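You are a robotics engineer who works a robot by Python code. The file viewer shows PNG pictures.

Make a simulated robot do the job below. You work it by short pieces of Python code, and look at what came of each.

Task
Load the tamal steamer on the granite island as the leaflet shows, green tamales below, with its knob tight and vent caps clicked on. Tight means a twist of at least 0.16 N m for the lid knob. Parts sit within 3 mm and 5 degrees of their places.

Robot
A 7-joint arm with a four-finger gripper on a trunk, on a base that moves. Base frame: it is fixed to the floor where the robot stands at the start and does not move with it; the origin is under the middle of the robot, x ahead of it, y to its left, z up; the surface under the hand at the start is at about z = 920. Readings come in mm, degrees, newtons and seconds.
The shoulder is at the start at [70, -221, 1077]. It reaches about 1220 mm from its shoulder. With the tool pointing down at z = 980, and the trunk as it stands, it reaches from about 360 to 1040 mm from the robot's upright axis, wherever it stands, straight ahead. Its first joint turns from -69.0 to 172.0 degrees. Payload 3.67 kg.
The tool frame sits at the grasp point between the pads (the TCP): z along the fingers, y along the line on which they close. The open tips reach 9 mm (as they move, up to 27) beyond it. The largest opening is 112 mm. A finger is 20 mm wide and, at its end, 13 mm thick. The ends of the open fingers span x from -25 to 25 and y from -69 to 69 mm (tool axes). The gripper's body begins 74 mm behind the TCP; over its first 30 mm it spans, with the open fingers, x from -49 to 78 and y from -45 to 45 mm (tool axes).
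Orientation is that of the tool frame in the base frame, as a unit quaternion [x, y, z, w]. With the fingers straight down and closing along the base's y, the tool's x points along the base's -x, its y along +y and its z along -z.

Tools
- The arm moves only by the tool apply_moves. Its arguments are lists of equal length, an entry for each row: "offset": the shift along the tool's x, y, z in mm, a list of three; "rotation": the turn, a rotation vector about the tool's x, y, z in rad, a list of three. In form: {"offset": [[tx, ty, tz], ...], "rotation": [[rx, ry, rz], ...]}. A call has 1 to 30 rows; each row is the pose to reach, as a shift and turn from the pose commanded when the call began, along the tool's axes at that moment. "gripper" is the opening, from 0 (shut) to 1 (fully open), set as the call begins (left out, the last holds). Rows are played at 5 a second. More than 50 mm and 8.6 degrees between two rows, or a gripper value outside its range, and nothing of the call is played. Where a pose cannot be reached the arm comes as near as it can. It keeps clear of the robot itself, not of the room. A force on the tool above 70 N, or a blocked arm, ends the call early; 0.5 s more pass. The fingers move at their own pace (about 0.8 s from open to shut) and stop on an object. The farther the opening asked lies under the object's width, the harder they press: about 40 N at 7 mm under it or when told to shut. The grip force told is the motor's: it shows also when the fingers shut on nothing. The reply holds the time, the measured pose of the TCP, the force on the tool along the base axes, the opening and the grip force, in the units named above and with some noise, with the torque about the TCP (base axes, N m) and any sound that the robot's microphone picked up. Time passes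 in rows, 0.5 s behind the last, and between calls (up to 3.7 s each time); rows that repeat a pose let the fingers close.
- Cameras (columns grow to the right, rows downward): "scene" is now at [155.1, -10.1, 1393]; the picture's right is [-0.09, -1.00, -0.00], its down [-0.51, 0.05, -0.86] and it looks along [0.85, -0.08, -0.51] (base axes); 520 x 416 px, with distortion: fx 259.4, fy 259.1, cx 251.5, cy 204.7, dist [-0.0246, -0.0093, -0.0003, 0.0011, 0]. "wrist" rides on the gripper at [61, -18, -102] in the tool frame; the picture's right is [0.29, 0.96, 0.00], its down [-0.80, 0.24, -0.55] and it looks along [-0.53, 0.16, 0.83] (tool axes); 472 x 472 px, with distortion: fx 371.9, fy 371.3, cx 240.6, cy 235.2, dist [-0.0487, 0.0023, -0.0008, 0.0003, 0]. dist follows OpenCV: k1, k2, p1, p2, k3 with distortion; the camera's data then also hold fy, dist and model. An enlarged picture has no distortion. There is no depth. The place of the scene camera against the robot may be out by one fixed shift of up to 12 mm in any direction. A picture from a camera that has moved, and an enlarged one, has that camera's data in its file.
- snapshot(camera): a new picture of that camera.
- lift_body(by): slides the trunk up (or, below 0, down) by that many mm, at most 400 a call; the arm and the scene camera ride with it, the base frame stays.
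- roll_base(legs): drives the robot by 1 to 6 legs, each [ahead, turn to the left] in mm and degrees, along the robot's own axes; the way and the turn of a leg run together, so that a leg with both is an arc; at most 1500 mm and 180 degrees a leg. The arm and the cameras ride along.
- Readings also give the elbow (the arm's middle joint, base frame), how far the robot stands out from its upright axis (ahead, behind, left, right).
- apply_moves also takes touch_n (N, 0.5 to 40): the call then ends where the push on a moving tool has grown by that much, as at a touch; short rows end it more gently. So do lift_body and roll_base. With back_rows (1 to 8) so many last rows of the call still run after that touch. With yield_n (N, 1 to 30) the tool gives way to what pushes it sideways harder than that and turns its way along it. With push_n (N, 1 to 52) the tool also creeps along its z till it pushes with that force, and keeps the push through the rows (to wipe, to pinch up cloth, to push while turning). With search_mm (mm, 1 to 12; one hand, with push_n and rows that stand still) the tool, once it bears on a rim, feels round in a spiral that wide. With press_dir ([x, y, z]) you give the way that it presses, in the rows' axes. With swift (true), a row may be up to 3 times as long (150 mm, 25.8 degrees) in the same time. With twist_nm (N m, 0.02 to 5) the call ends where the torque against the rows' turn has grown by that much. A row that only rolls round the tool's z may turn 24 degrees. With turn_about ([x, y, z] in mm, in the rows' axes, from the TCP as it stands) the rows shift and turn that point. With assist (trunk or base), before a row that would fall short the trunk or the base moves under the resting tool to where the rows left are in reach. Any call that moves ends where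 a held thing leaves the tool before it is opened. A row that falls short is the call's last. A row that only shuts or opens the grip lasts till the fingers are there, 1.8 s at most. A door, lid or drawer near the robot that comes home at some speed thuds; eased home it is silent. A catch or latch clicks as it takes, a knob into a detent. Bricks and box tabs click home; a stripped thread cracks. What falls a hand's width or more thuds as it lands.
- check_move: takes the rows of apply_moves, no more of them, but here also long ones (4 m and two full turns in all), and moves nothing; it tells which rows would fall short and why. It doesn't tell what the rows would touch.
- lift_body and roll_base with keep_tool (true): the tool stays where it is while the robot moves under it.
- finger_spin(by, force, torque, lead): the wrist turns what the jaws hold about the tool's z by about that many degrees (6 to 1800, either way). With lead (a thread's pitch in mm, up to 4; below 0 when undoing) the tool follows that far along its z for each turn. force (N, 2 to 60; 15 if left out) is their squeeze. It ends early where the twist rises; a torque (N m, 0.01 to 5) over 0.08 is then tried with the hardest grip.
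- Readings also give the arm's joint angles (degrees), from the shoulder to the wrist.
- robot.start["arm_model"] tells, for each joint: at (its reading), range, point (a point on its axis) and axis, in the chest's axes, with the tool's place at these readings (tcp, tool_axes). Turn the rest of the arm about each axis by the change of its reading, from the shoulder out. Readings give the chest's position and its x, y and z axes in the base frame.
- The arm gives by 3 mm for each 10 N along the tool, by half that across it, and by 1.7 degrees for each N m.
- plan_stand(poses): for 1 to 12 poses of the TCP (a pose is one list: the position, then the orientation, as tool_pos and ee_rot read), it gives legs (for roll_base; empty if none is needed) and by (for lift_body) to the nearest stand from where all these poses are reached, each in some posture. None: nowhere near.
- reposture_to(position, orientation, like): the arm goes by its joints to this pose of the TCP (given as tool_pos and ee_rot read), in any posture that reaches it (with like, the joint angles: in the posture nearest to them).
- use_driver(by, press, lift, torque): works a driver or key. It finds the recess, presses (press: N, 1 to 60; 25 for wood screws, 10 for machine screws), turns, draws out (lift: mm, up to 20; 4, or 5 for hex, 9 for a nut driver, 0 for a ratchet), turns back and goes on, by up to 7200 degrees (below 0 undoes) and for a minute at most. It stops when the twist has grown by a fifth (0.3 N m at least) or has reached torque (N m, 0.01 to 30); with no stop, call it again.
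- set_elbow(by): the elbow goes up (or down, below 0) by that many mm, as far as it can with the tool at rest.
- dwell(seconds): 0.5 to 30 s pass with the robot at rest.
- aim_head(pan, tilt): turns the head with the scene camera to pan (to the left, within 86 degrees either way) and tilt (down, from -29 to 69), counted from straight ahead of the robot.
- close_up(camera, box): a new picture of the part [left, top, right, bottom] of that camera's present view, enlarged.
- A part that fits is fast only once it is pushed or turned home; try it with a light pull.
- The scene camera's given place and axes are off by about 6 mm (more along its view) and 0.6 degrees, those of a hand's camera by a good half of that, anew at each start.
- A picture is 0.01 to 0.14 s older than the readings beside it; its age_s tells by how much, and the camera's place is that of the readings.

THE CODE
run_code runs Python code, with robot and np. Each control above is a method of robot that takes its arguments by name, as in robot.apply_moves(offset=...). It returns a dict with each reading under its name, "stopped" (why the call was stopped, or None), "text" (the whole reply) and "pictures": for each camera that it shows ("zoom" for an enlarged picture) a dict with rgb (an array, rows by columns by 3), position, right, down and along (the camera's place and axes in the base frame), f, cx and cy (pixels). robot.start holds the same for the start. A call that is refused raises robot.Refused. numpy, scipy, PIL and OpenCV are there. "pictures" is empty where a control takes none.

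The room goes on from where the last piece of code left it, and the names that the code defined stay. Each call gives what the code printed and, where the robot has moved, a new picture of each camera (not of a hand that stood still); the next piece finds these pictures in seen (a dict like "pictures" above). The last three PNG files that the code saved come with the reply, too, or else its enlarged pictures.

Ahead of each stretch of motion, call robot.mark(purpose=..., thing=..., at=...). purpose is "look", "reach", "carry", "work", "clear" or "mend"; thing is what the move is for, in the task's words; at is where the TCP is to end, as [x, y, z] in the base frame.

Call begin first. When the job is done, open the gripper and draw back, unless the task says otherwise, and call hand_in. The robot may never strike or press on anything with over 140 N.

Request:
begin()

```text
The code runs in /workdir/runs/start0.
time_s: 0.0
tool_pos: [514.0, 159.3, 1279.5]
ee_rot: [0.0, 1.0, 0.0, 0.0]
force: [0.0, -0.3, 0.3]
torque: [0.03, 0.0, 0.01]
width: 112.0
grasp_force: 0.1
joint angles: [169.6, -1.0, 45.9, 96.2, -7.0, -76.0, 47.3]
elbow: [187.0, -189.9, 1582.4]
trunk travel left (down, up): [-525.0, 315.0]
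robot x, y, heading: [-0.4, -2.0, -0.1]
stands out: [576.0, 280.0, 300.0, 301.0]
chest position: [0.2, -0.2, 1076.1]
chest axes: [[1.0, 0.0, -0.0001], [0.0, 1.0, 0.0001], [0.0001, -0.0001, 1.0]]
head pan, tilt: [-5.4, 30.9]
at 0 s; pictures: scene, wrist
```

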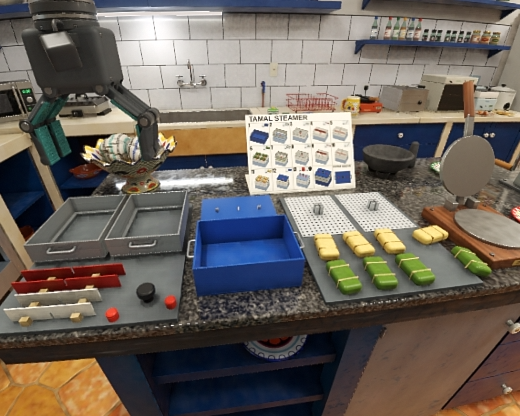

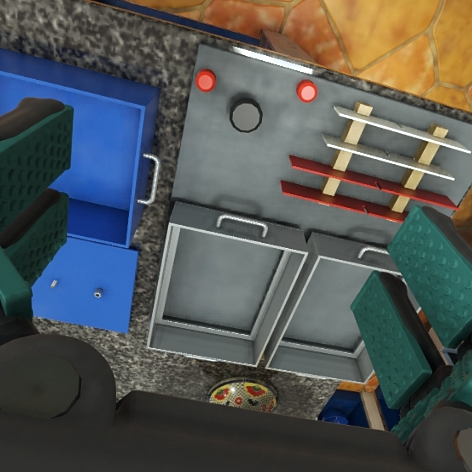

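```python
import cv2
from PIL import Image
print(robot.start.keys())
print(robot.start['arm_model'])
def cu(cam,box,name):
    r=robot.close_up(camera=cam,box=box)
    p=r['pictures']['zoom']
    Image.fromarray(p['rgb']).save(name)
    print(name,p['rgb'].shape,{k:v for k,v in p.items() if k!='rgb'})
    return p
z1=cu('scene',[242,105,362,200],'a.png')
z2=cu('scene',[244,110,304,160],'b.png')
z3=cu('scene',[298,110,358,160],'c.png')
```

```text
dict_keys(['stopped', 'text', 'time_s', 'tool_pos', 'ee_rot', 'force', 'torque', 'width', 'grasp_force', 'joint angles', 'elbow', 'trunk travel left (down, up)', 'robot x, y, heading', 'stands out', 'chest position', 'chest axes', 'head pan, tilt', 'pictures', 'arm_model'])
{'at': [169.6, -0.97, 45.94, 96.18, -7.0, -75.96, 47.27], 'range': [[-66.0, 170.0], [-23.0, 147.0], [-147.0, 147.0], [2.0, 144.0], [-164.0, 164.0], [-115.0, 115.0], [-172.0, 172.0]], 'point': [[69.9, -136.0, 0.1], [69.9, -221.3, 0.1], [98.0, -218.7, 153.5], [188.6, -186.2, 506.5], [299.0, -73.3, 504.4], [513.9, 159.2, 425.2], [513.9, 159.2, 370.2]], 'axis': [[0.0, -1.0, 0.0001], [0.9836, 0.0, -0.1805], [0.1805, 0.017, 0.9834], [-0.7089, 0.6953, 0.118], [0.6584, 0.7125, -0.2427], [0.7345, -0.6786, 0.0002], [0.0001, -0.0002, -1.0]], 'slides': [False, False, False, False, False, False, False], 'tcp': [513.9, 159.2, 203.7], 'tool_axes': [[-1.0, 0.0, -0.0001], [0.0, 1.0, -0.0002], [0.0001, -0.0002, -1.0]]}
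a.png (417, 520, 3) {'position': array([ 155.1,  -10.1, 1393. ]), 'right': array([-9.440e-02, -9.955e-01, -1.000e-04]), 'down': array([-0.511 ,  0.0486, -0.8582]), 'along': array([ 0.8544, -0.081 , -0.5133]), 'f': 1115.5, 'cx': 41.2, 'cy': 434.9, 'age_s': 0.1}
b.png (417, 520, 3) {'position': array([ 155.1,  -10.1, 1393. ]), 'right': array([-9.440e-02, -9.955e-01, -1.000e-04]), 'down': array([-0.511 ,  0.0486, -0.8582]), 'along': array([ 0.8544, -0.081 , -0.5133]), 'f': 2147.7, 'cx': 73.2, 'cy': 788.2, 'age_s': 0.1}
c.png (417, 520, 3) {'position': array([ 155.1,  -10.1, 1393. ]), 'right': array([-9.440e-02, -9.955e-01, -1.000e-04]), 'down': array([-0.511 ,  0.0486, -0.8582]), 'along': array([ 0.8544, -0.081 , -0.5133]), 'f': 2136.1, 'cx': -373.2, 'cy': 786.2, 'age_s': 0.1}
at 0 s; pictures: a.png, b.png, c.png
```

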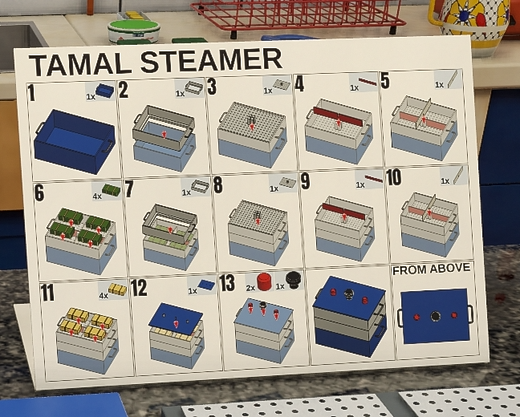

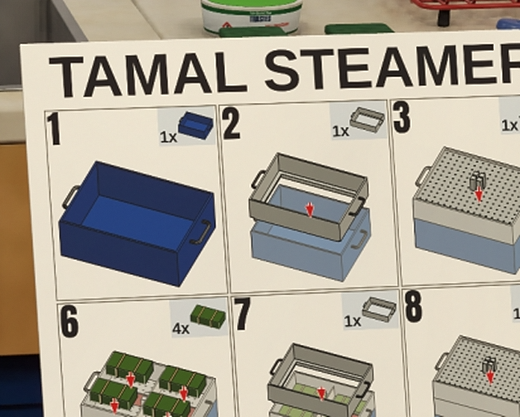

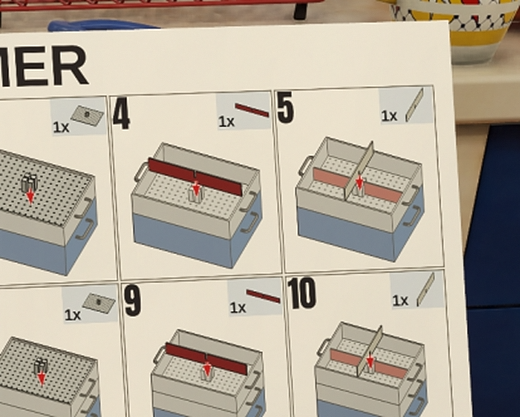

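```python
def cus(cam,boxes,name,cols=2):
    ims=[];ps=[]
    for b in boxes:
        p=robot.close_up(camera=cam,box=b)['pictures']['zoom']; ims.append(p['rgb']); ps.append(p)
    h=max(i.shape[0] for i in ims); w=max(i.shape[1] for i in ims)
    rows=(len(ims)+cols-1)//cols
    out=np.zeros((h*rows,w*cols,3),np.uint8)
    for k,i in enumerate(ims):
        out[(k//cols)*h:(k//cols)*h+i.shape[0],(k%cols)*w:(k%cols)*w+i.shape[1]]=i
    Image.fromarray(out).save(name)
    return ps
_=cus('scene',[[266,120,296,146],[288,120,318,146],[308,119,338,145],[328,118,358,144]],'a.png')
_=cus('scene',[[246,144,276,170],[268,144,298,170],[308,143,338,169],[328,141,358,167]],'b.png')
_=cus('scene',[[248,168,278,194],[270,166,300,192],[292,165,322,191],[314,164,358,194]],'c.png')
```

```text
at 0 s; pictures: a.png, b.png, c.png
```

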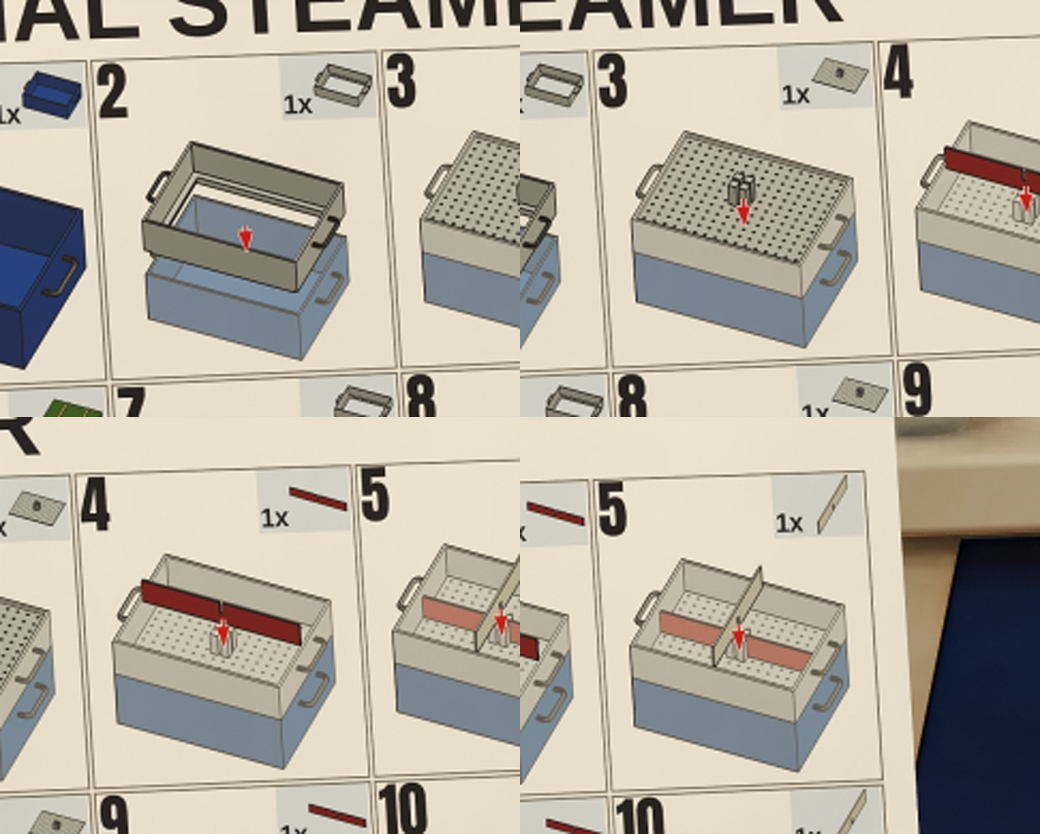

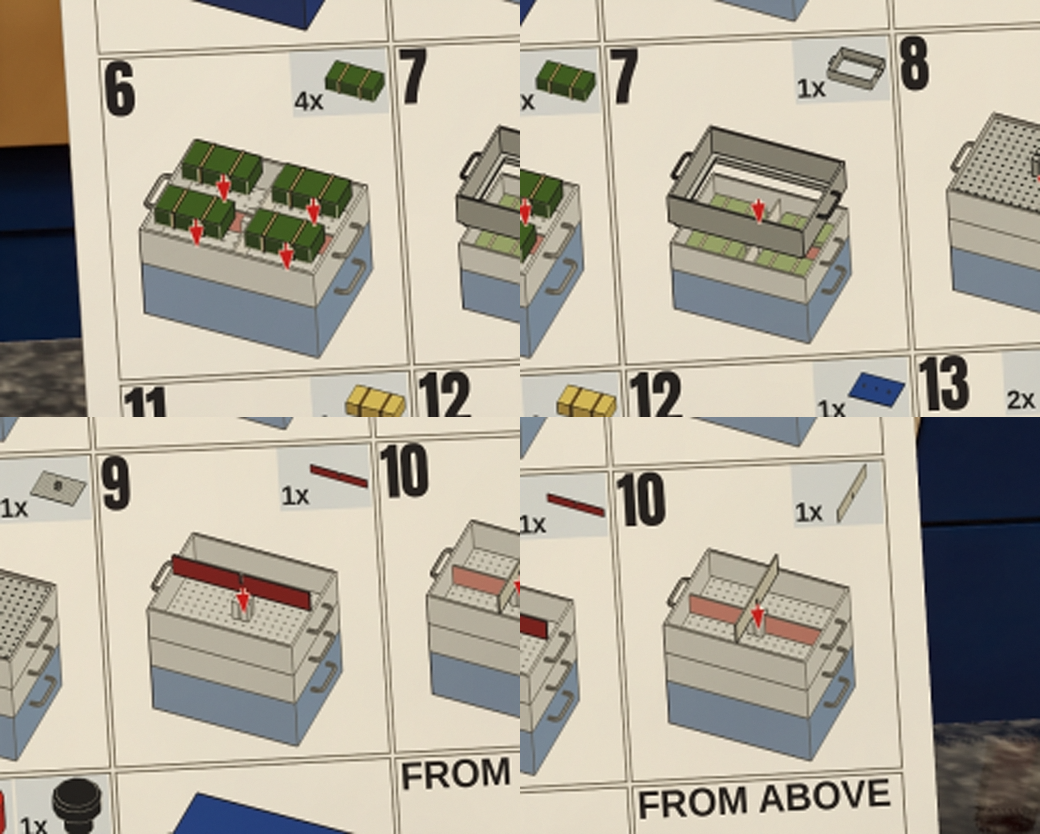

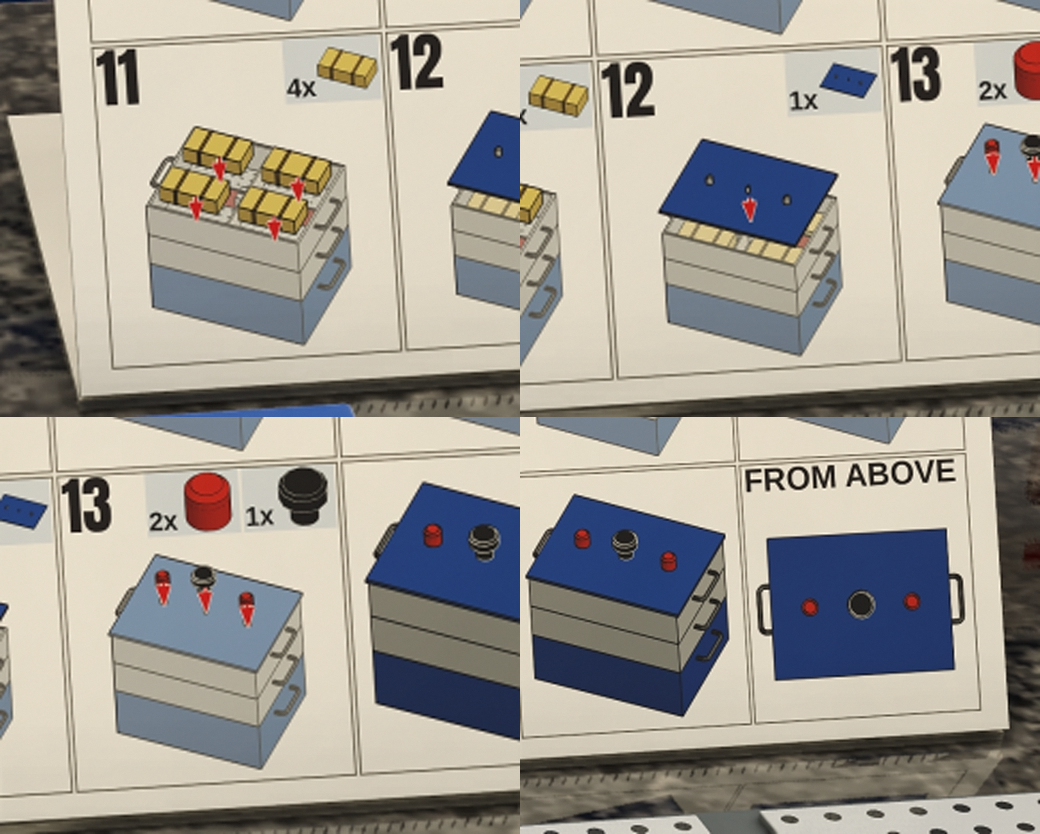

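```python
S1=cus('scene',[[15,180,115,270],[95,180,195,270],[0,250,100,340],[90,250,190,340]],'a.png')
S2=cus('scene',[[180,185,260,255],[240,185,320,255],[180,235,260,305],[240,235,320,305]],'b.png')
S3=cus('scene',[[275,180,375,260],[345,180,455,260],[300,225,400,310],[390,220,500,310]],'c.png')
```

```text
at 0 s; pictures: a.png, b.png, c.png
```

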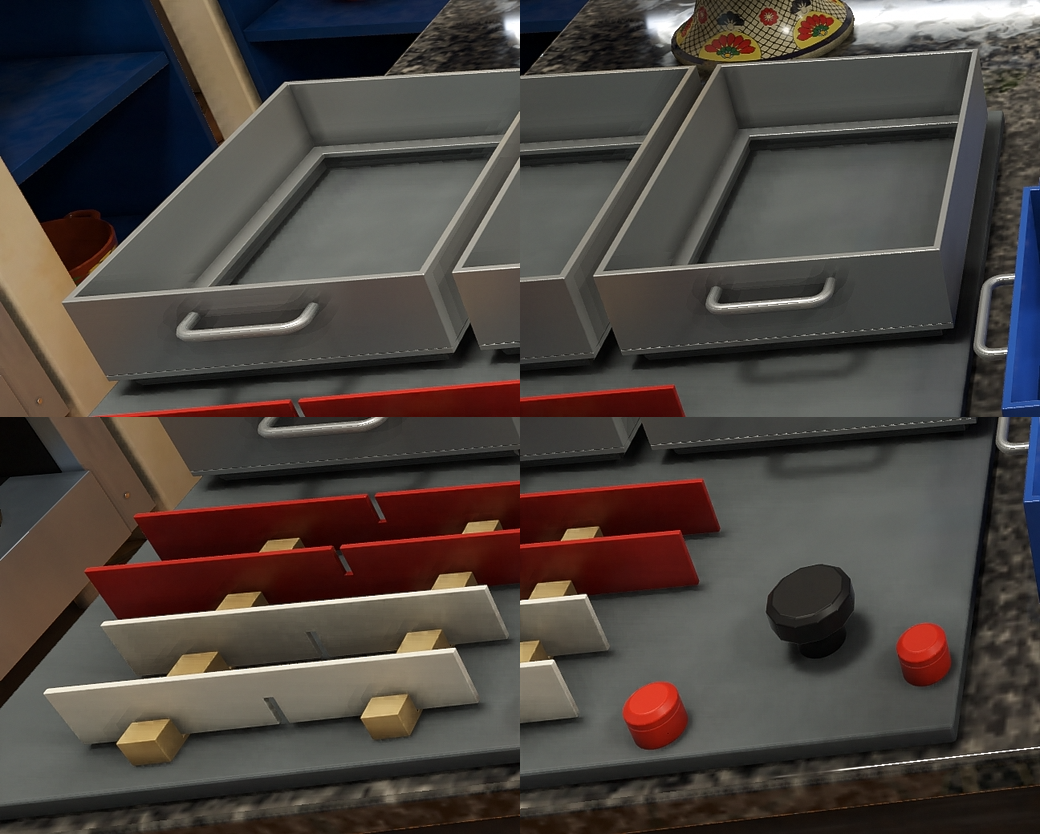

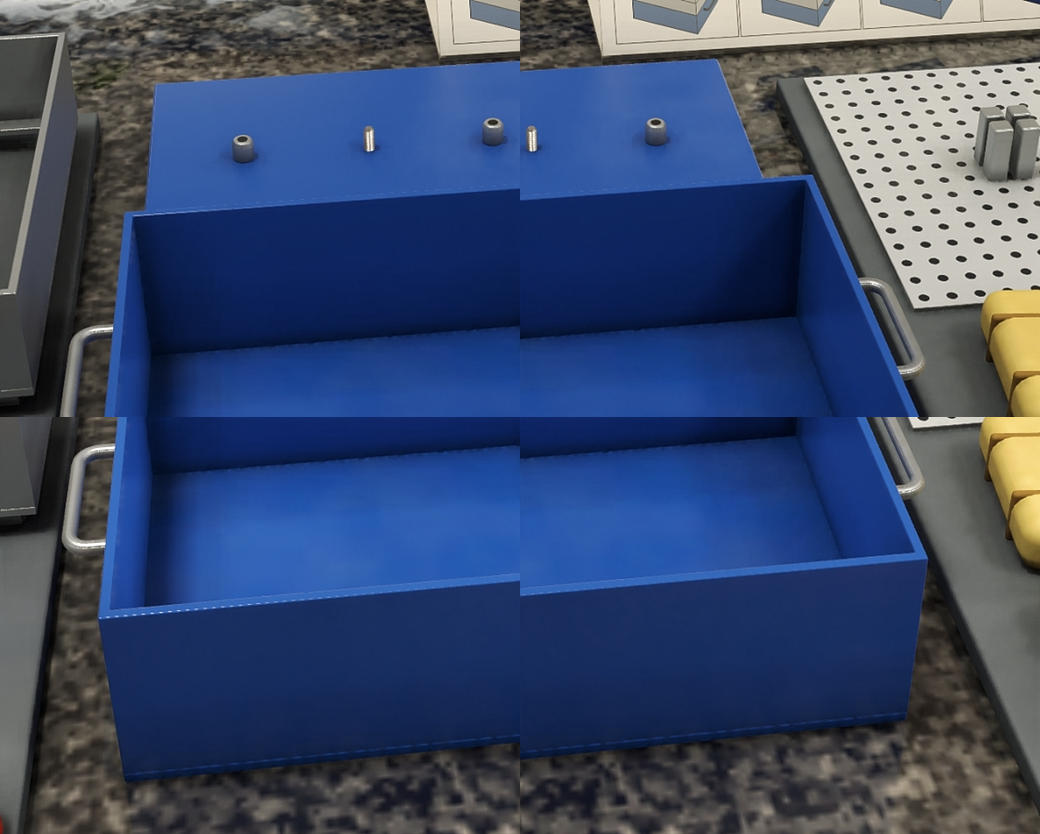

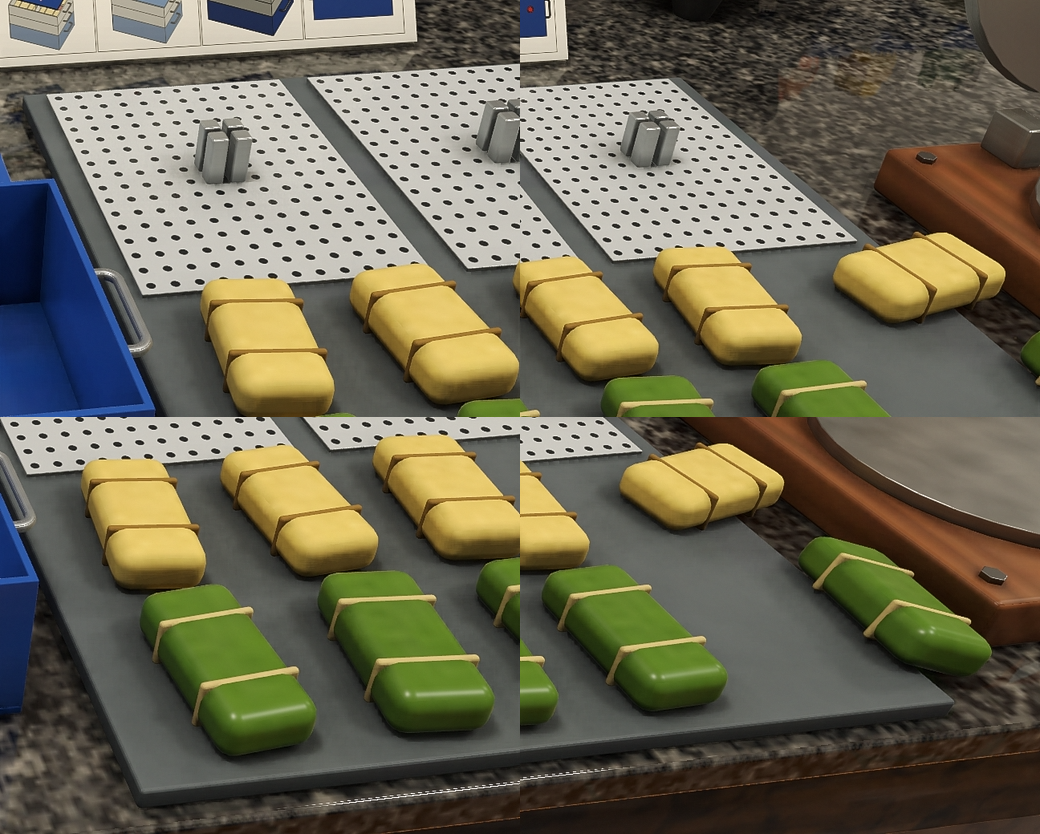

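```python
W1=cus('wrist',[[180,50,280,150],[270,70,400,200],[360,100,472,230],[265,140,385,260]],'a.png')
W2=cus('wrist',[[140,190,320,370],[250,215,420,385],[20,225,150,355],[60,70,190,250]],'b.png')
```

```text
at 0 s; pictures: a.png, b.png
```

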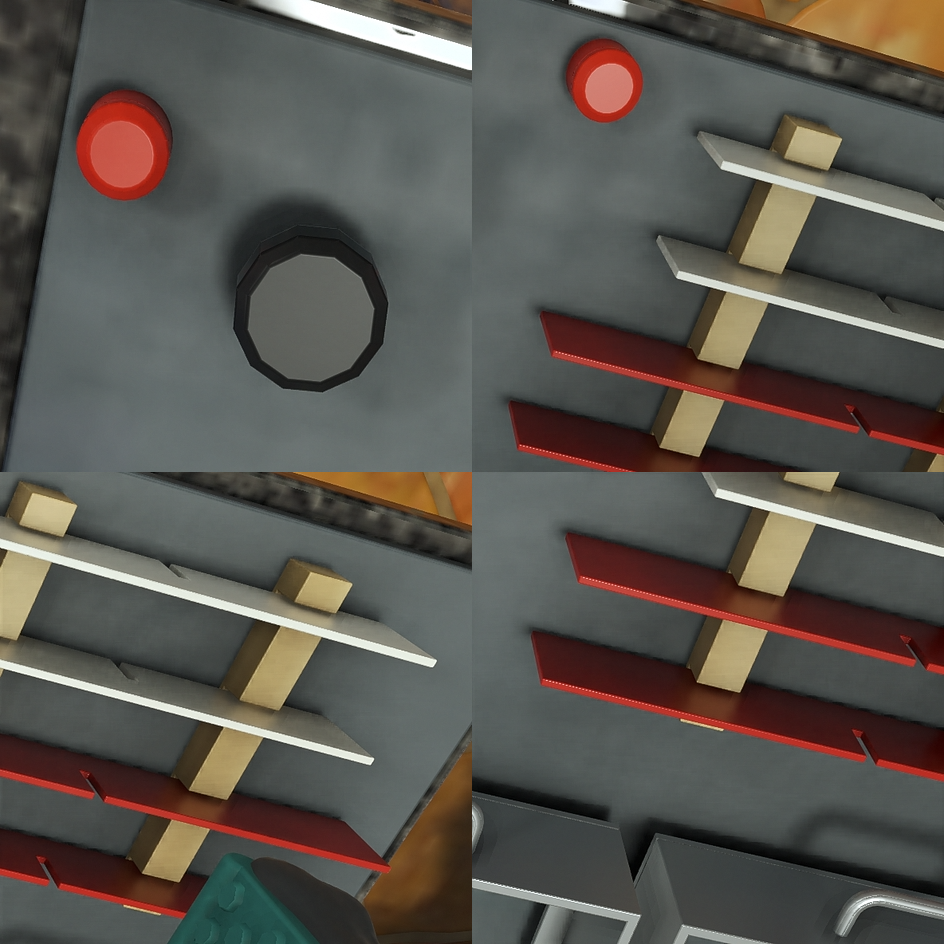

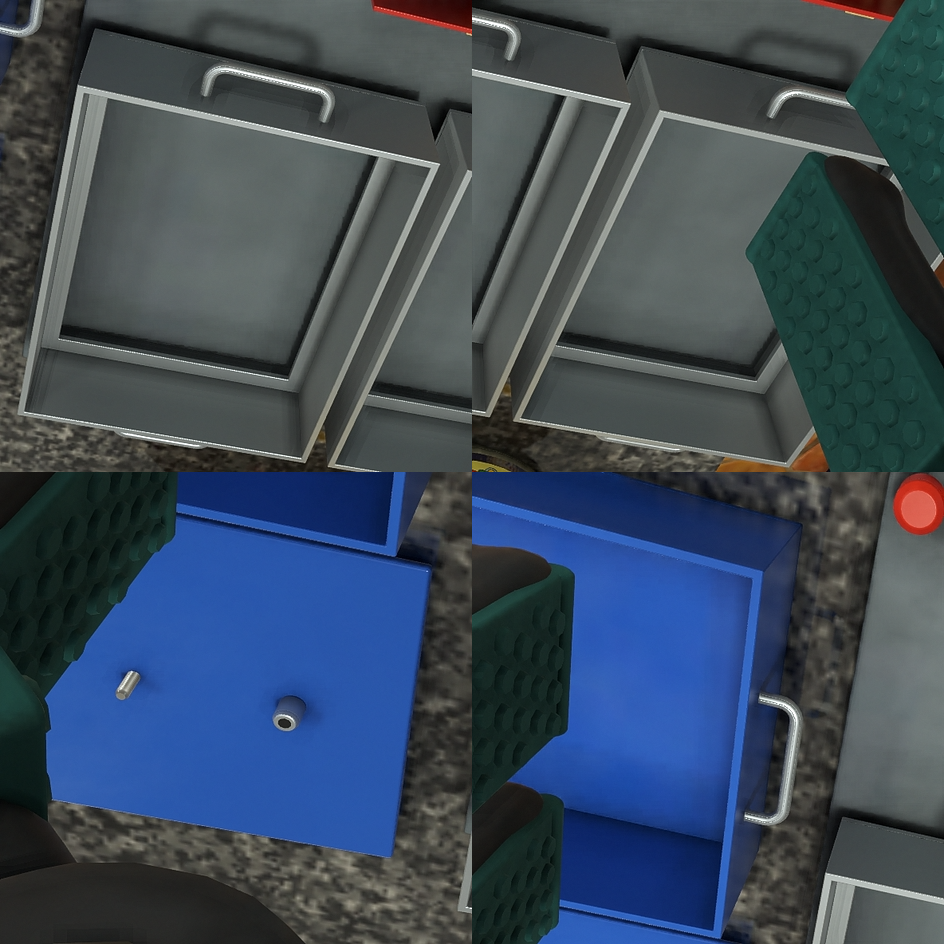

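```python
from scipy.spatial.transform import Rotation as Rot
from scipy.optimize import least_squares
np.set_printoptions(precision=2,suppress=True,linewidth=160)
print({k:v for k,v in robot.start['pictures']['wrist'].items() if k!='rgb'})
print({k:v for k,v in robot.start['pictures']['scene'].items() if k!='rgb'})
def ray(p,u,v):
    if 'dist' in p and p['dist'] is not None:
        K=np.array([[p['f'],0,p['cx']],[0,p.get('fy',p['f']),p['cy']],[0,0,1.]])
        x,y=cv2.undistortPoints(np.array([[[u,v]]],float),K,np.array(p['dist'],float))[0,0]
    else:
        x=(u-p['cx'])/p['f']; y=(v-p['cy'])/p['f']
    d=np.array(p['along'])+x*np.array(p['right'])+y*np.array(p['down'])
    return np.array(p['position'],float),d/np.linalg.norm(d)
def onz(p,u,v,z):
    o,d=ray(p,u,v); return o+d*(z-o[2])/d[2]
def tri(*obs):
    A=np.zeros((3,3));b=np.zeros(3);rs=[]
    for p,u,v in obs:
        o,d=ray(p,u,v);M=np.eye(3)-np.outer(d,d);A+=M;b+=M@o;rs.append((o,M))
    X=np.linalg.solve(A,b)
    return X,[round(float(np.linalg.norm(M@(X-o))),1) for o,M in rs]
def proj(p,X):
    X=np.atleast_2d(X)-np.array(p['position'])
    z=X@np.array(p['along']);x=X@np.array(p['right'])/z;y=X@np.array(p['down'])/z
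    if 'dist' in p and p['dist'] is not None:
        k1,k2,p1,p2,k3=p['dist'];r2=x*x+y*y;c=1+k1*r2+k2*r2*r2+k3*r2**3
        x,y=x*c+2*p1*x*y+p2*(r2+2*x*x),y*c+p1*(r2+2*y*y)+2*p2*x*y
    return np.stack([p['cx']+p['f']*x,p['cy']+p.get('fy',p['f'])*y],1)
# tier A (right one) top corners
print('tierA near right',tri((S1[1],940-520,249),(W2[0],78,87)))
print('tierA near left',tri((S1[1],594-520,273),(W2[0],439,163)))
print('tierA far right',tri((S1[1],979-520,50),(W2[0],19,414)))
print('tierA far left',tri((S1[1],709-520,64),(W2[0],306,462)))
print('tierA near right low',tri((S1[1],953-520,328),(W2[0],96,30)))
print('tierB near right',tri((S1[0],424,275),(W2[1],661-472,112)))
print('tierB far right',tri((S1[1],697-520,66),(W2[1],513-472,421)))
print('pot near left',tri((S2[2],99,617-417),(W2[3],763-472,572-472)))
print('pot far left',tri((S2[0],124,212),(W2[3],722-472,938-472)))
print('pot near left low',tri((S2[2],125,781-417),(W2[3],802-472,524-472)))
print('lid far left',tri((S2[0],155,85),(W2[2],391,857-472)))
print('vent top',tri((S2[0],242,139),(W2[2],285,722-472)))
print('stud top',tri((S2[0],369,128),(W2[2],122,696-472)))
print('cap R top',tri((S1[3],922-520,639-417),(W1[0],122,154)))
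print('cap L top',tri((S1[3],652-520,699-417),(W1[1],609-472,88)))
print('knob top',tri((S1[3],808-520,592-417),(W1[0],311,317)))
print('white1 right top',tri((S1[2],456,649-417),(W1[1],723-472,165)))
print('white1 left top',tri((S1[2],45,691-417),(W1[2],435,663-472)))
print('white2 right top',tri((S1[2],487,587-417),(W1[1],678-472,274)))
print('white2 left top',tri((S1[2],102,622-417),(W1[2],372,761-472)))
print('red1 right top',tri((S1[3],681-520,532-417),(W1[1],553-472,354)))
print('red1 left top',tri((S1[2],86,569-417),(W1[2],388,868-472)))
print('red2 right top',tri((S1[3],703-520,481-417),(W1[1],519-472,447)))
G=cus('scene',[[10,60,90,180],[110,80,190,180],[0,0,180,180]],'a.png',cols=3)
```

```text
{'position': array([ 453. ,  141.1, 1384. ]), 'right': array([-0.29,  0.96,  0.  ]), 'down': array([0.8 , 0.24, 0.55]), 'along': array([ 0.53,  0.16, -0.83]), 'f': 371.9, 'cx': 240.6, 'cy': 235.2, 'fy': 371.3, 'dist': array([-0.05,  0.  , -0.  ,  0.  ,  0.  ]), 'model': 'radial', 'age_s': 0.107}
{'position': array([ 155.1,  -10.1, 1393. ]), 'right': array([-0.09, -1.  , -0.  ]), 'down': array([-0.51,  0.05, -0.86]), 'along': array([ 0.85, -0.08, -0.51]), 'f': 259.4, 'cx': 251.5, 'cy': 204.7, 'fy': 259.1, 'dist': array([-0.02, -0.01, -0.  ,  0.  ,  0.  ]), 'model': 'radial', 'age_s': 0.1}
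tierA near right (array([721.06, 127.65, 974.35]), [2.5, 2.5])
tierA near left (array([713.03, 317.02, 976.02]), [1.5, 1.5])
tierA far right (array([982.47, 136.68, 968.06]), [2.4, 2.4])
tierA far left (array([968.27, 329.81, 973.63]), [4.3, 4.3])
tierA near right low (array([720.99, 128.18, 914.73]), [2.7, 2.7])
tierB near right (array([718.55, 337.36, 969.02]), [1.3, 1.3])
tierB far right (array([985.03, 348.76, 962.41]), [1.7, 1.7])
pot near left (array([578.44,  76.72, 984.6 ]), [2.5, 2.5])
pot far left (array([769.03,  83.58, 982.31]), [2.4, 2.4])
pot near left low (array([578.71,  76.66, 894.91]), [2.7, 2.7])
lid far left (array([1032.17,   94.2 ,  903.32]), [3.0, 3.0])
vent top (array([930.66,  35.52, 921.16]), [2.7, 2.7])
stud top (array([934.64, -38.94, 922.16]), [2.7, 2.7])
cap R top (array([549.52, 129.77, 925.8 ]), [2.1, 2.1])
cap L top (array([526.78, 248.73, 925.34]), [1.4, 1.4])
knob top (array([570.65, 185.83, 940.7 ]), [2.2, 2.2])
white1 right top (array([535.14, 288.94, 946.06]), [1.3, 1.3])
white1 left top (array([529.18, 467.13, 945.48]), [0.8, 0.8])
white2 right top (array([573.58, 290.54, 944.91]), [1.5, 1.5])
white2 left top (array([567.51, 468.09, 945.93]), [0.9, 0.9])
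red1 right top (array([613.74, 260.36, 943.85]), [1.6, 1.6])
red1 left top (array([604.72, 501.29, 944.89]), [0.7, 0.7])
red2 right top (array([652.49, 262.08, 942.72]), [1.8, 1.8])
at 0 s; pictures: a.png
```

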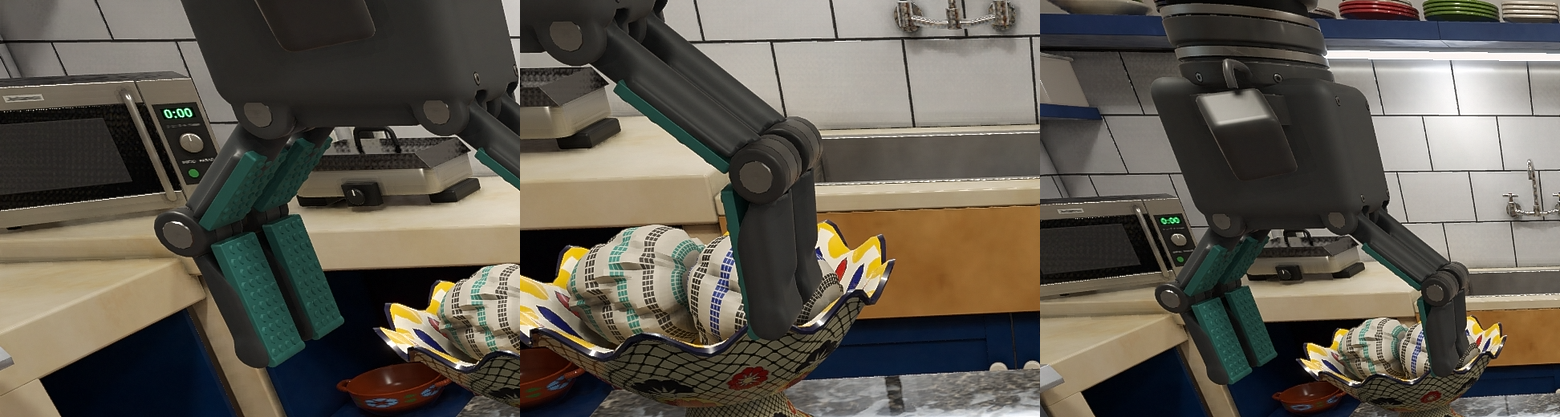

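```python
import time, pickle
def mosaic(cam,box=None,zoom=3.0):
    W,H=(520,416) if cam=='scene' else (472,472)
    f0=259.4 if cam=='scene' else 371.9
    if box is None: box=[0,0,W,H]
    tw,th=W/zoom,H/zoom
    nx=max(1,int(np.ceil((box[2]-box[0])/(tw*0.93)-0.08)));ny=max(1,int(np.ceil((box[3]-box[1])/(th*0.93)-0.08)))
    xs=np.linspace(box[0],max(box[0],box[2]-tw),nx);ys=np.linspace(box[1],max(box[1],box[3]-th),ny)
    ps=[]
    for y in ys:
        for x in xs:
            x=min(x,W-tw);y=min(y,H-th)
            r=robot.close_up(camera=cam,box=[int(round(x)),int(round(y)),int(round(x+tw)),int(round(y+th))])
            ps.append(r['pictures']['zoom'])
    F=f0*zoom
    x0=min(-p['cx']/p['f'] for p in ps);x1=max((p['rgb'].shape[1]-1-p['cx'])/p['f'] for p in ps)
    y0=min(-p['cy']/p['f'] for p in ps);y1=max((p['rgb'].shape[0]-1-p['cy'])/p['f'] for p in ps)
    cx,cy=-x0*F,-y0*F;w,h=int((x1-x0)*F)+1,int((y1-y0)*F)+1
    acc=np.zeros((h,w,3),np.float32);wt=np.zeros((h,w),np.float32)
    for p in ps:
        s=F/p['f'];M=np.array([[s,0,cx-s*p['cx']],[0,s,cy-s*p['cy']]])
        hh,ww=p['rgb'].shape[:2]
        m=np.minimum.outer(np.minimum(np.arange(hh),np.arange(hh)[::-1]),np.minimum(np.arange(ww),np.arange(ww)[::-1])).astype(np.float32)
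        m=np.clip(m,0,15)+0.01
        mm=cv2.warpAffine(m,M,(w,h));acc+=cv2.warpAffine(p['rgb'].astype(np.float32),M,(w,h),flags=cv2.INTER_LINEAR,borderMode=cv2.BORDER_REPLICATE)*mm[...,None];wt+=mm
    out=(acc/np.maximum(wt,1e-6)[...,None]).clip(0,255).astype(np.uint8)
    P={k:np.mean([p[k] for p in ps],0) for k in('position','right','down','along')}
    P.update(rgb=out,f=F,cx=cx,cy=cy,cam=cam,spread=np.ptp([p['position'] for p in ps],axis=0),n=len(ps))
    return P
t=time.time()
MS0=mosaic('scene',[0,170,500,345],5.0);print(time.time()-t,MS0['n'],MS0['rgb'].shape,MS0['spread'])
MW0=mosaic('wrist',None,4.0);print(time.time()-t,MW0['n'],MW0['rgb'].shape,MW0['spread'])
Image.fromarray(MS0['rgb']).save('a.png');Image.fromarray(MW0['rgb']).save('b.png')
r=robot.close_up(camera='wrist',box=[0,0,100,100]);print(r.keys(),r['text'])
print([ (k,repr(np.array(MW0[k]).tolist())) for k in('position','right','down','along')])
```

```text
10.944610834121704 18 (941, 2633, 3) [0. 0. 0.]
27.54951238632202 25 (1974, 1973, 3) [0. 0. 0.]
dict_keys(['stopped', 'text', '4.35 times; it has an f, cx and cy of its own', 'pictures']) 4.35 times; it has an f, cx and cy of its own
[('position', '[453.0, 141.09999999999994, 1384.0]'), ('right', '[-0.28749999999999987, 0.9577999999999998, 0.0010000000000000007]'), ('down', '[0.7977000000000001, 0.23890000000000008, 0.5536999999999996]'), ('along', '[0.5301000000000003, 0.15989999999999996, -0.8326999999999996]')]
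at 0 s; pictures: b.png
```

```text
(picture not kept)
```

```python
def onplane(p,u,v,n,c):
    o,d=ray(p,u,v);n=np.array(n,float);return o+d*(c-n@o)/(n@d)
for nm,(pp,u,v) in dict(pivL=(G[0],255,115),pivR=(G[0],434,112),knL=(G[0],175,237),pivR2=(G[1],565-520,37),knR=(G[1],756-520,178),tipL=(G[0],270,366),tipR=(G[1],752-520,338),padtopL=(G[0],222,247),padtopR=(G[1],727-520,192),knRout=(G[1],783-520,172),knLout=(G[0],155,235)).items():
    print(nm,onplane(pp,u,v,[1,0,0],489)-np.array([514,159.3,1279.5]))
R0=Rot.from_quat([0,1,0,0])
def Ry(psi): return Rot.from_euler('z',psi,degrees=True)*R0
def chk(pos,psi,cur_p=[514,159.3,1279.5],cur_R=R0):
    off=cur_R.inv().apply(np.array(pos,float)-cur_p);rv=(cur_R.inv()*Ry(psi)).as_rotvec()
    r=robot.check_move(offset=[off.tolist()],rotation=[rv.tolist()]);print(pos,psi,r['text'])
chk([850,134,965],2);chk([850,345,965],2);chk([850,345,1060],2);chk([580,-55,1050],-88);chk([880,-280,940],-88);chk([880,-480,940],-88);chk([610,380,950],-88);chk([935,-39,935],2);chk([600,-600,930],2);chk([670,-55,1150],2)
```

```text
pivL [-25.    33.3   77.54]
pivR [-25.   -24.72  77.85]
knL [-25.    75.83  37.97]
pivR2 [-25.   -25.19  77.51]
knR [-25.   -68.19  38.58]
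tipL [-25.    62.87 -11.7 ]
tipR [-25.   -56.5  -11.38]
padtopL [-25.    61.62  34.08]
padtopR [-25.   -58.96  34.69]
knRout [-25.   -76.33  40.14]
knLout [-25.    82.13  38.82]
[850, 134, 965] 2 every row is in reach
[850, 345, 965] 2 every row is in reach
[850, 345, 1060] 2 every row is in reach
[580, -55, 1050] -88 every row is in reach
[880, -280, 940] -88 every row is in reach
[880, -480, 940] -88 every row is in reach
[610, 380, 950] -88 every row is in reach
[935, -39, 935] 2 every row is in reach
[600, -600, 930] 2 every row is in reach
[670, -55, 1150] 2 every row is in reach
at 0 s; pictures: scene, wrist
```

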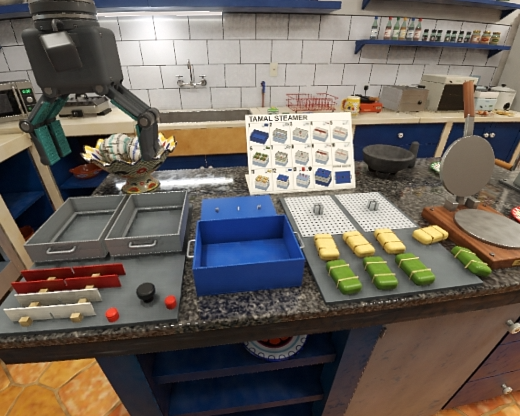

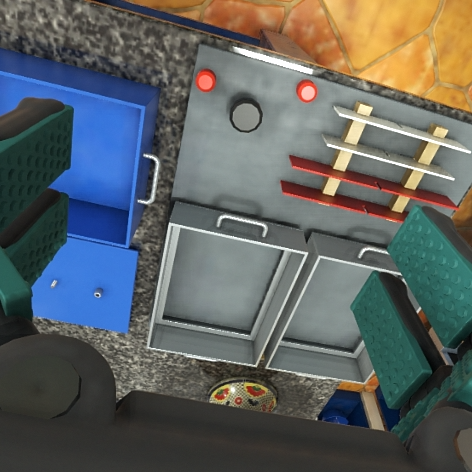

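```python
ST={'r':robot.start}
LOG=[]
def cur():
    r=ST['r'];return np.array(r['tool_pos'],float),Rot.from_quat(r['ee_rot'])
def ypr(R):
    e=(R*R0.inv()).as_euler('zyx',degrees=True);return e  # yaw, about y, about x
def show(r):
    p,R=np.array(r['tool_pos']),Rot.from_quat(r['ee_rot'])
    print('t',r['time_s'],'pos',p,'yaw/ty/tx',ypr(R),'F',r['force'],'T',r['torque'],'w',r['width'],'gf',r['grasp_force'],'stopped',r['stopped'])
    extra=[l for l in r['text'].split('\n') if not l.split(':')[0] in('time_s','tool_pos','ee_rot','force','torque','width','grasp_force','elbow','trunk travel left (down, up)','robot x, y, heading','stands out','chest axes','head pan, tilt')]
    print('   ',' | '.join(extra))
def play(poses,base=None,**kw):
    p0,Rc=cur() if base is None else base
    off=[Rc.inv().apply(p-p0).tolist() for p,R in poses];rot=[(Rc.inv()*R).as_rotvec().tolist() for p,R in poses]
    r=robot.apply_moves(offset=off,rotation=rot,**kw);ST['r']=r;LOG.append({k:v for k,v in r.items() if k!='pictures'});show(r);return r
def path(wps,Rend=None,vmax=42.,amax=16.,rnd=60.,rot=(0.,1.),wmax=8.0,vend=None):
    p0,Rc=cur();pts=[p0]+[np.array(w,float) for w in wps]
    if Rend is None:Rend=Rc
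    dense=[pts[0]]
    for i in range(1,len(pts)-1):
        a,b,c=pts[i-1],pts[i],pts[i+1];la,lc=np.linalg.norm(b-a),np.linalg.norm(c-b)
        rr=rnd[i-1] if hasattr(rnd,'__len__') else rnd
        ra=min(rr,la*(0.5 if i>1 else 0.6));rc=min(rr,lc*(0.5 if i<len(pts)-2 else 0.7))
        s=b+(a-b)/la*ra;e=b+(c-b)/lc*rc
        for t in np.linspace(0,1,20):dense.append((1-t)**2*s+2*t*(1-t)*b+t*t*e)
    dense.append(pts[-1]);dense=np.array(dense)
    S=np.r_[0,np.cumsum(np.linalg.norm(np.diff(dense,axis=0),axis=1))];L=max(S[-1],1e-6)
    rv=(Rc.inv()*Rend).as_rotvec()
    for n in range(2,31):
        t=(np.arange(n)+0.5)/n;k=min(0.5,(vmax/amax)/n)
        v=np.minimum(1,np.minimum(t,1-t)/k);s=np.cumsum(v)/v.sum()
        u=np.clip((s-rot[0])/(rot[1]-rot[0]),0,1);u=0.5*u+0.5*(u*u*(3-2*u))
        ds=np.diff(np.r_[0,s])*L;du=np.diff(np.r_[0,u])*np.degrees(np.linalg.norm(rv))
        if ds.max()<=vmax and du.max()<=wmax and ds[0]<=amax:break
    else: raise Exception('too long')
    return [(np.array([np.interp(si*L,S,dense[:,j]) for j in range(3)]),Rc*Rot.from_rotvec(rv*ui)) for si,ui in zip(s,u)]
def go(wps,Rend=None,gripper=None,hold=0,kw={},**k):
    P=path(wps,Rend,**k);P=P+[P[-1]]*hold
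    kk=dict(kw)
    if gripper is not None:kk['gripper']=gripper
    return play(P,**kk)
def tipz(w): return 9+np.sqrt(57.5**2-(w/2-14.5)**2)-np.sqrt(57.5**2-41.5**2)
VIEWS={'S0':MS0,'W0':MW0}
MW0['tool']=cur();MS0['tool']=cur()
def grab(name,cam='wrist',box=None,zoom=4.0):
    P=mosaic(cam,box,zoom);P['tool']=cur();P['width']=ST['r']['width'];VIEWS[name]=P;return P
def small(P,name,mx=1300):
    im=P['rgb'] if isinstance(P,dict) else P;s=min(1,mx/max(im.shape[:2]))
    Image.fromarray(cv2.resize(im,None,fx=s,fy=s,interpolation=cv2.INTER_AREA)).save(name);print(name,'scale',s)
robot.mark(purpose='reach',thing='first tier',at=[851,134,964])
go([[800,137,1130],[851,134,1045]],Ry(2),gripper=0.3,rnd=120)
W1_=grab('W1');small(W1_,'a.png')
```

```text
t 3.1 pos [ 849.   131.7 1044.4] yaw/ty/tx [ 1.95 -0.34  0.23] F [-0.2, -1.2, 0.1] T [0.01, -0.03, -0.01] w 33.6 gf 0.1 stopped None
    joint angles: [130.3, -4.9, 39.0, 66.4, -27.4, -71.2, 38.0] | joints allow a turn about the tool's z of: [100.0, -230.0] | chest position: [0.0, -0.1, 1076.9]
a.png scale 0.6585612968591692
at 3 s; pictures: scene, wrist, a.png
```

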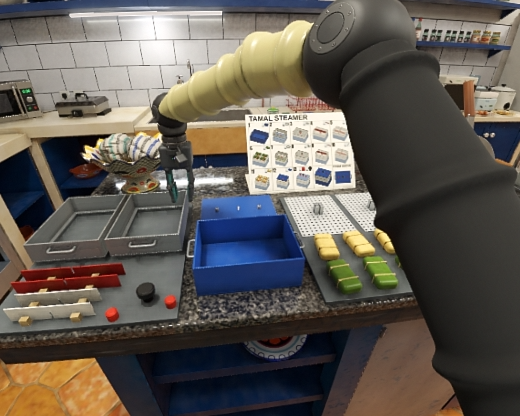

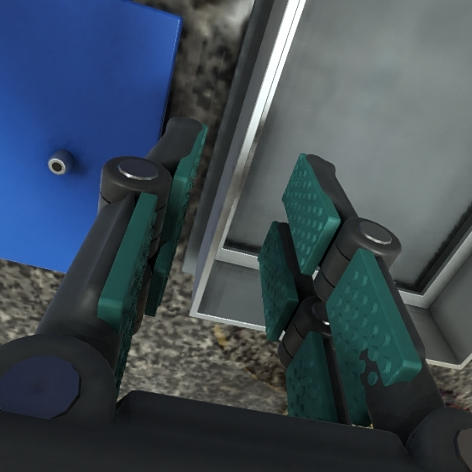

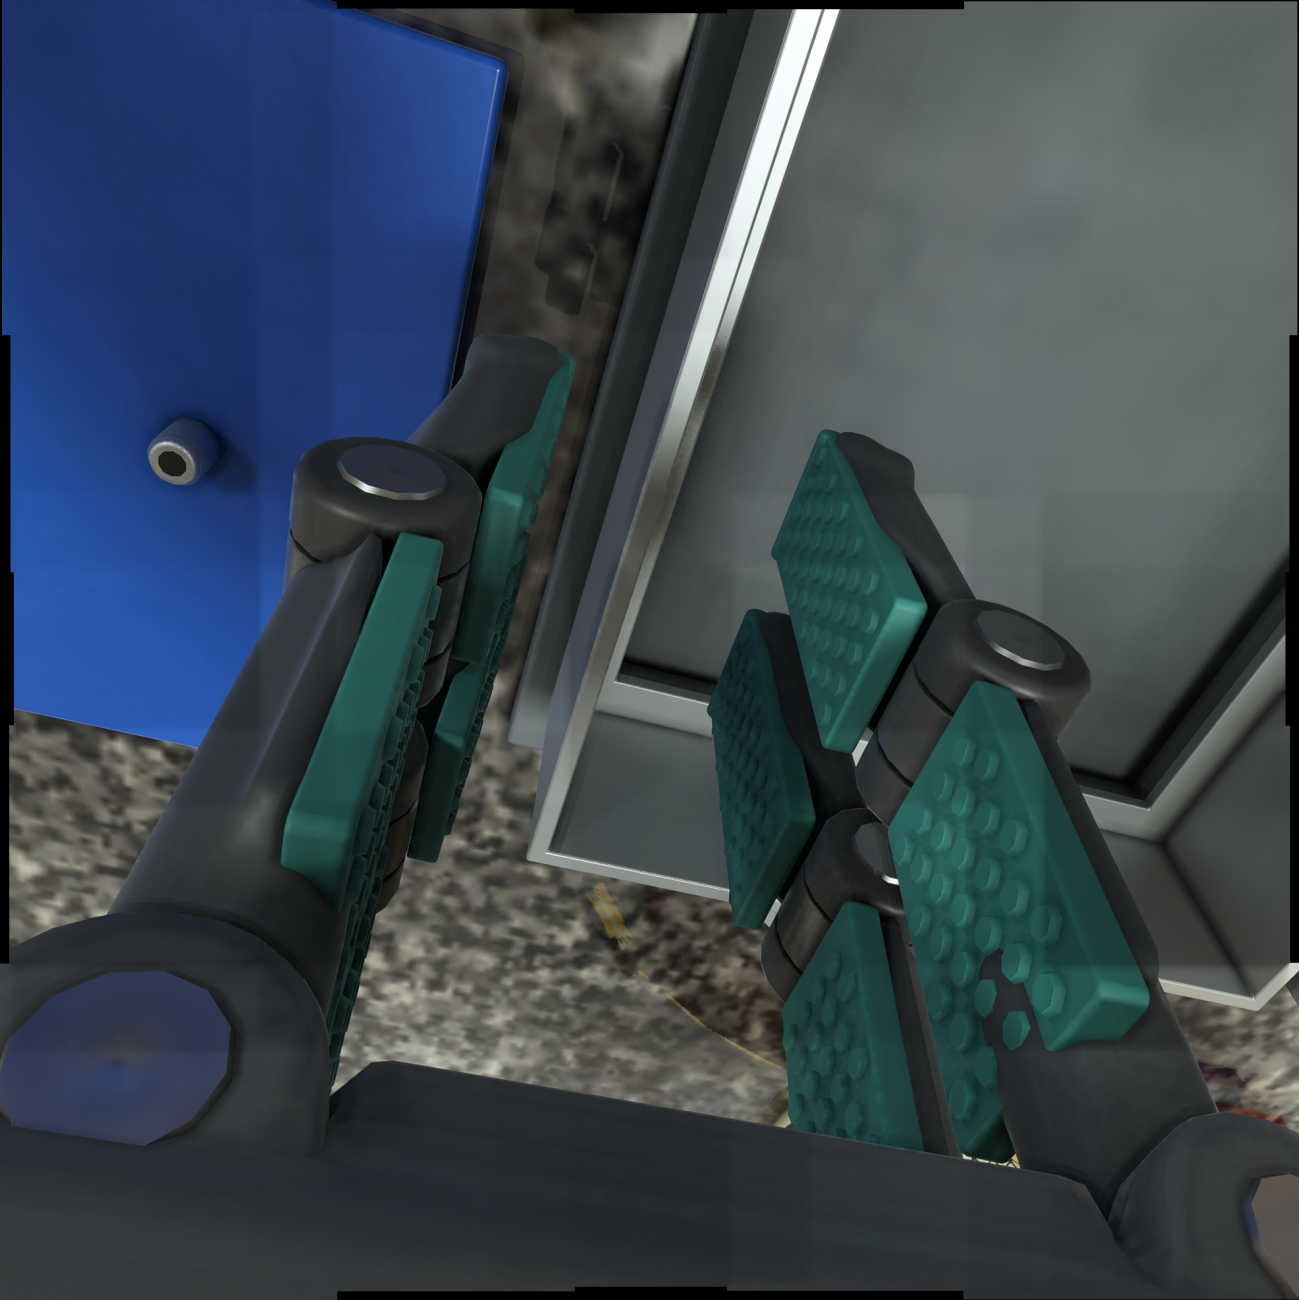

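```python
from scipy import ndimage as ndi
def camtool(P):
    p,R=P['tool'];C=np.stack([P['right'],P['down'],P['along']],1)
    return R.inv().apply(P['position']-p),R.inv().as_matrix()@C
for k in('W0','W1'):print(k,camtool(VIEWS[k])[0],np.round(camtool(VIEWS[k])[1],4).tolist(),VIEWS[k]['spread'])
print(ST['r']['ee_rot'],ST['r']['text'])
S1_=grab('S1','scene',[100,140,330,310],5.0);print(S1_['position'],S1_['along'],MS0['along'])
def crop(P,box,name=None,s=1.0,draw=None,grid=100):
    x0,y0,x1,y1=[int(b) for b in box];x0=max(0,x0);y0=max(0,y0)
    im=P['rgb'][y0:y1,x0:x1].copy();im=cv2.resize(im,None,fx=s,fy=s,interpolation=cv2.INTER_CUBIC if s>1 else cv2.INTER_AREA)
    T=lambda q:(int(round(((q[0]-x0+.5)*s-.5)*8)),int(round(((q[1]-y0+.5)*s-.5)*8)))
    if draw:
        for d in draw:
            if len(d)==3 and np.isfinite(d[0]).all() and np.abs(d[0]).max()<2e4 and np.abs(d[1]).max()<2e4:cv2.line(im,T(d[0]),T(d[1]),d[2],1,cv2.LINE_AA,3)
            elif len(d)==2:cv2.circle(im,T(d[0]),10,d[1],-1,cv2.LINE_AA,3)
    if name:Image.fromarray(im).save(name);print(name,'origin',x0,y0,'scale',s,im.shape)
    return im
crop(MS0,[0,0,1350,941],'a.png');crop(MS0,[1283,0,2633,941],'b.png');small(S1_,'c.png')
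```

```text
W0 [  61.   -18.2 -104.5] [[0.2875, -0.7977, -0.5301], [0.9578, 0.2389, 0.1599], [-0.001, -0.5537, 0.8327]] [0. 0. 0.]
W1 [  59.17  -16.37 -104.23] [[0.288, -0.7992, -0.5275], [0.9575, 0.2406, 0.1583], [0.0004, -0.5508, 0.8346]] [0. 0. 0.]
[-0.017, 1.0, 0.002, 0.003] time_s: 3.1
tool_pos: [849.0, 131.7, 1044.4]
ee_rot: [-0.017, 1.0, 0.002, 0.003]
force: [-0.2, -1.2, 0.1]
torque: [0.01, -0.03, -0.01]
width: 33.6
grasp_force: 0.1
joint angles: [130.3, -4.9, 39.0, 66.4, -27.4, -71.2, 38.0]
elbow: [481.6, -154.5, 1386.4]
joints allow a turn about the tool's z of: [100.0, -230.0]
trunk travel left (down, up): [-525.0, 315.0]
robot x, y, heading: [-0.4, -2.0, -0.1]
stands out: [913.0, 280.0, 300.0, 300.0]
chest position: [0.0, -0.1, 1076.9]
chest axes: [[1.0, 0.0, -0.0001], [0.0, 1.0, 0.0], [0.0001, 0.0, 1.0]]
head pan, tilt: [-5.4, 30.9]
[ 155.   -10.  1392.3] [ 0.85 -0.08 -0.51] [ 0.85 -0.08 -0.51]
a.png origin 0 0 scale 1.0 (941, 1350, 3)
b.png origin 1283 0 scale 1.0 (941, 1350, 3)
c.png scale 1
at 3 s; pictures: a.png, b.png, c.png
```

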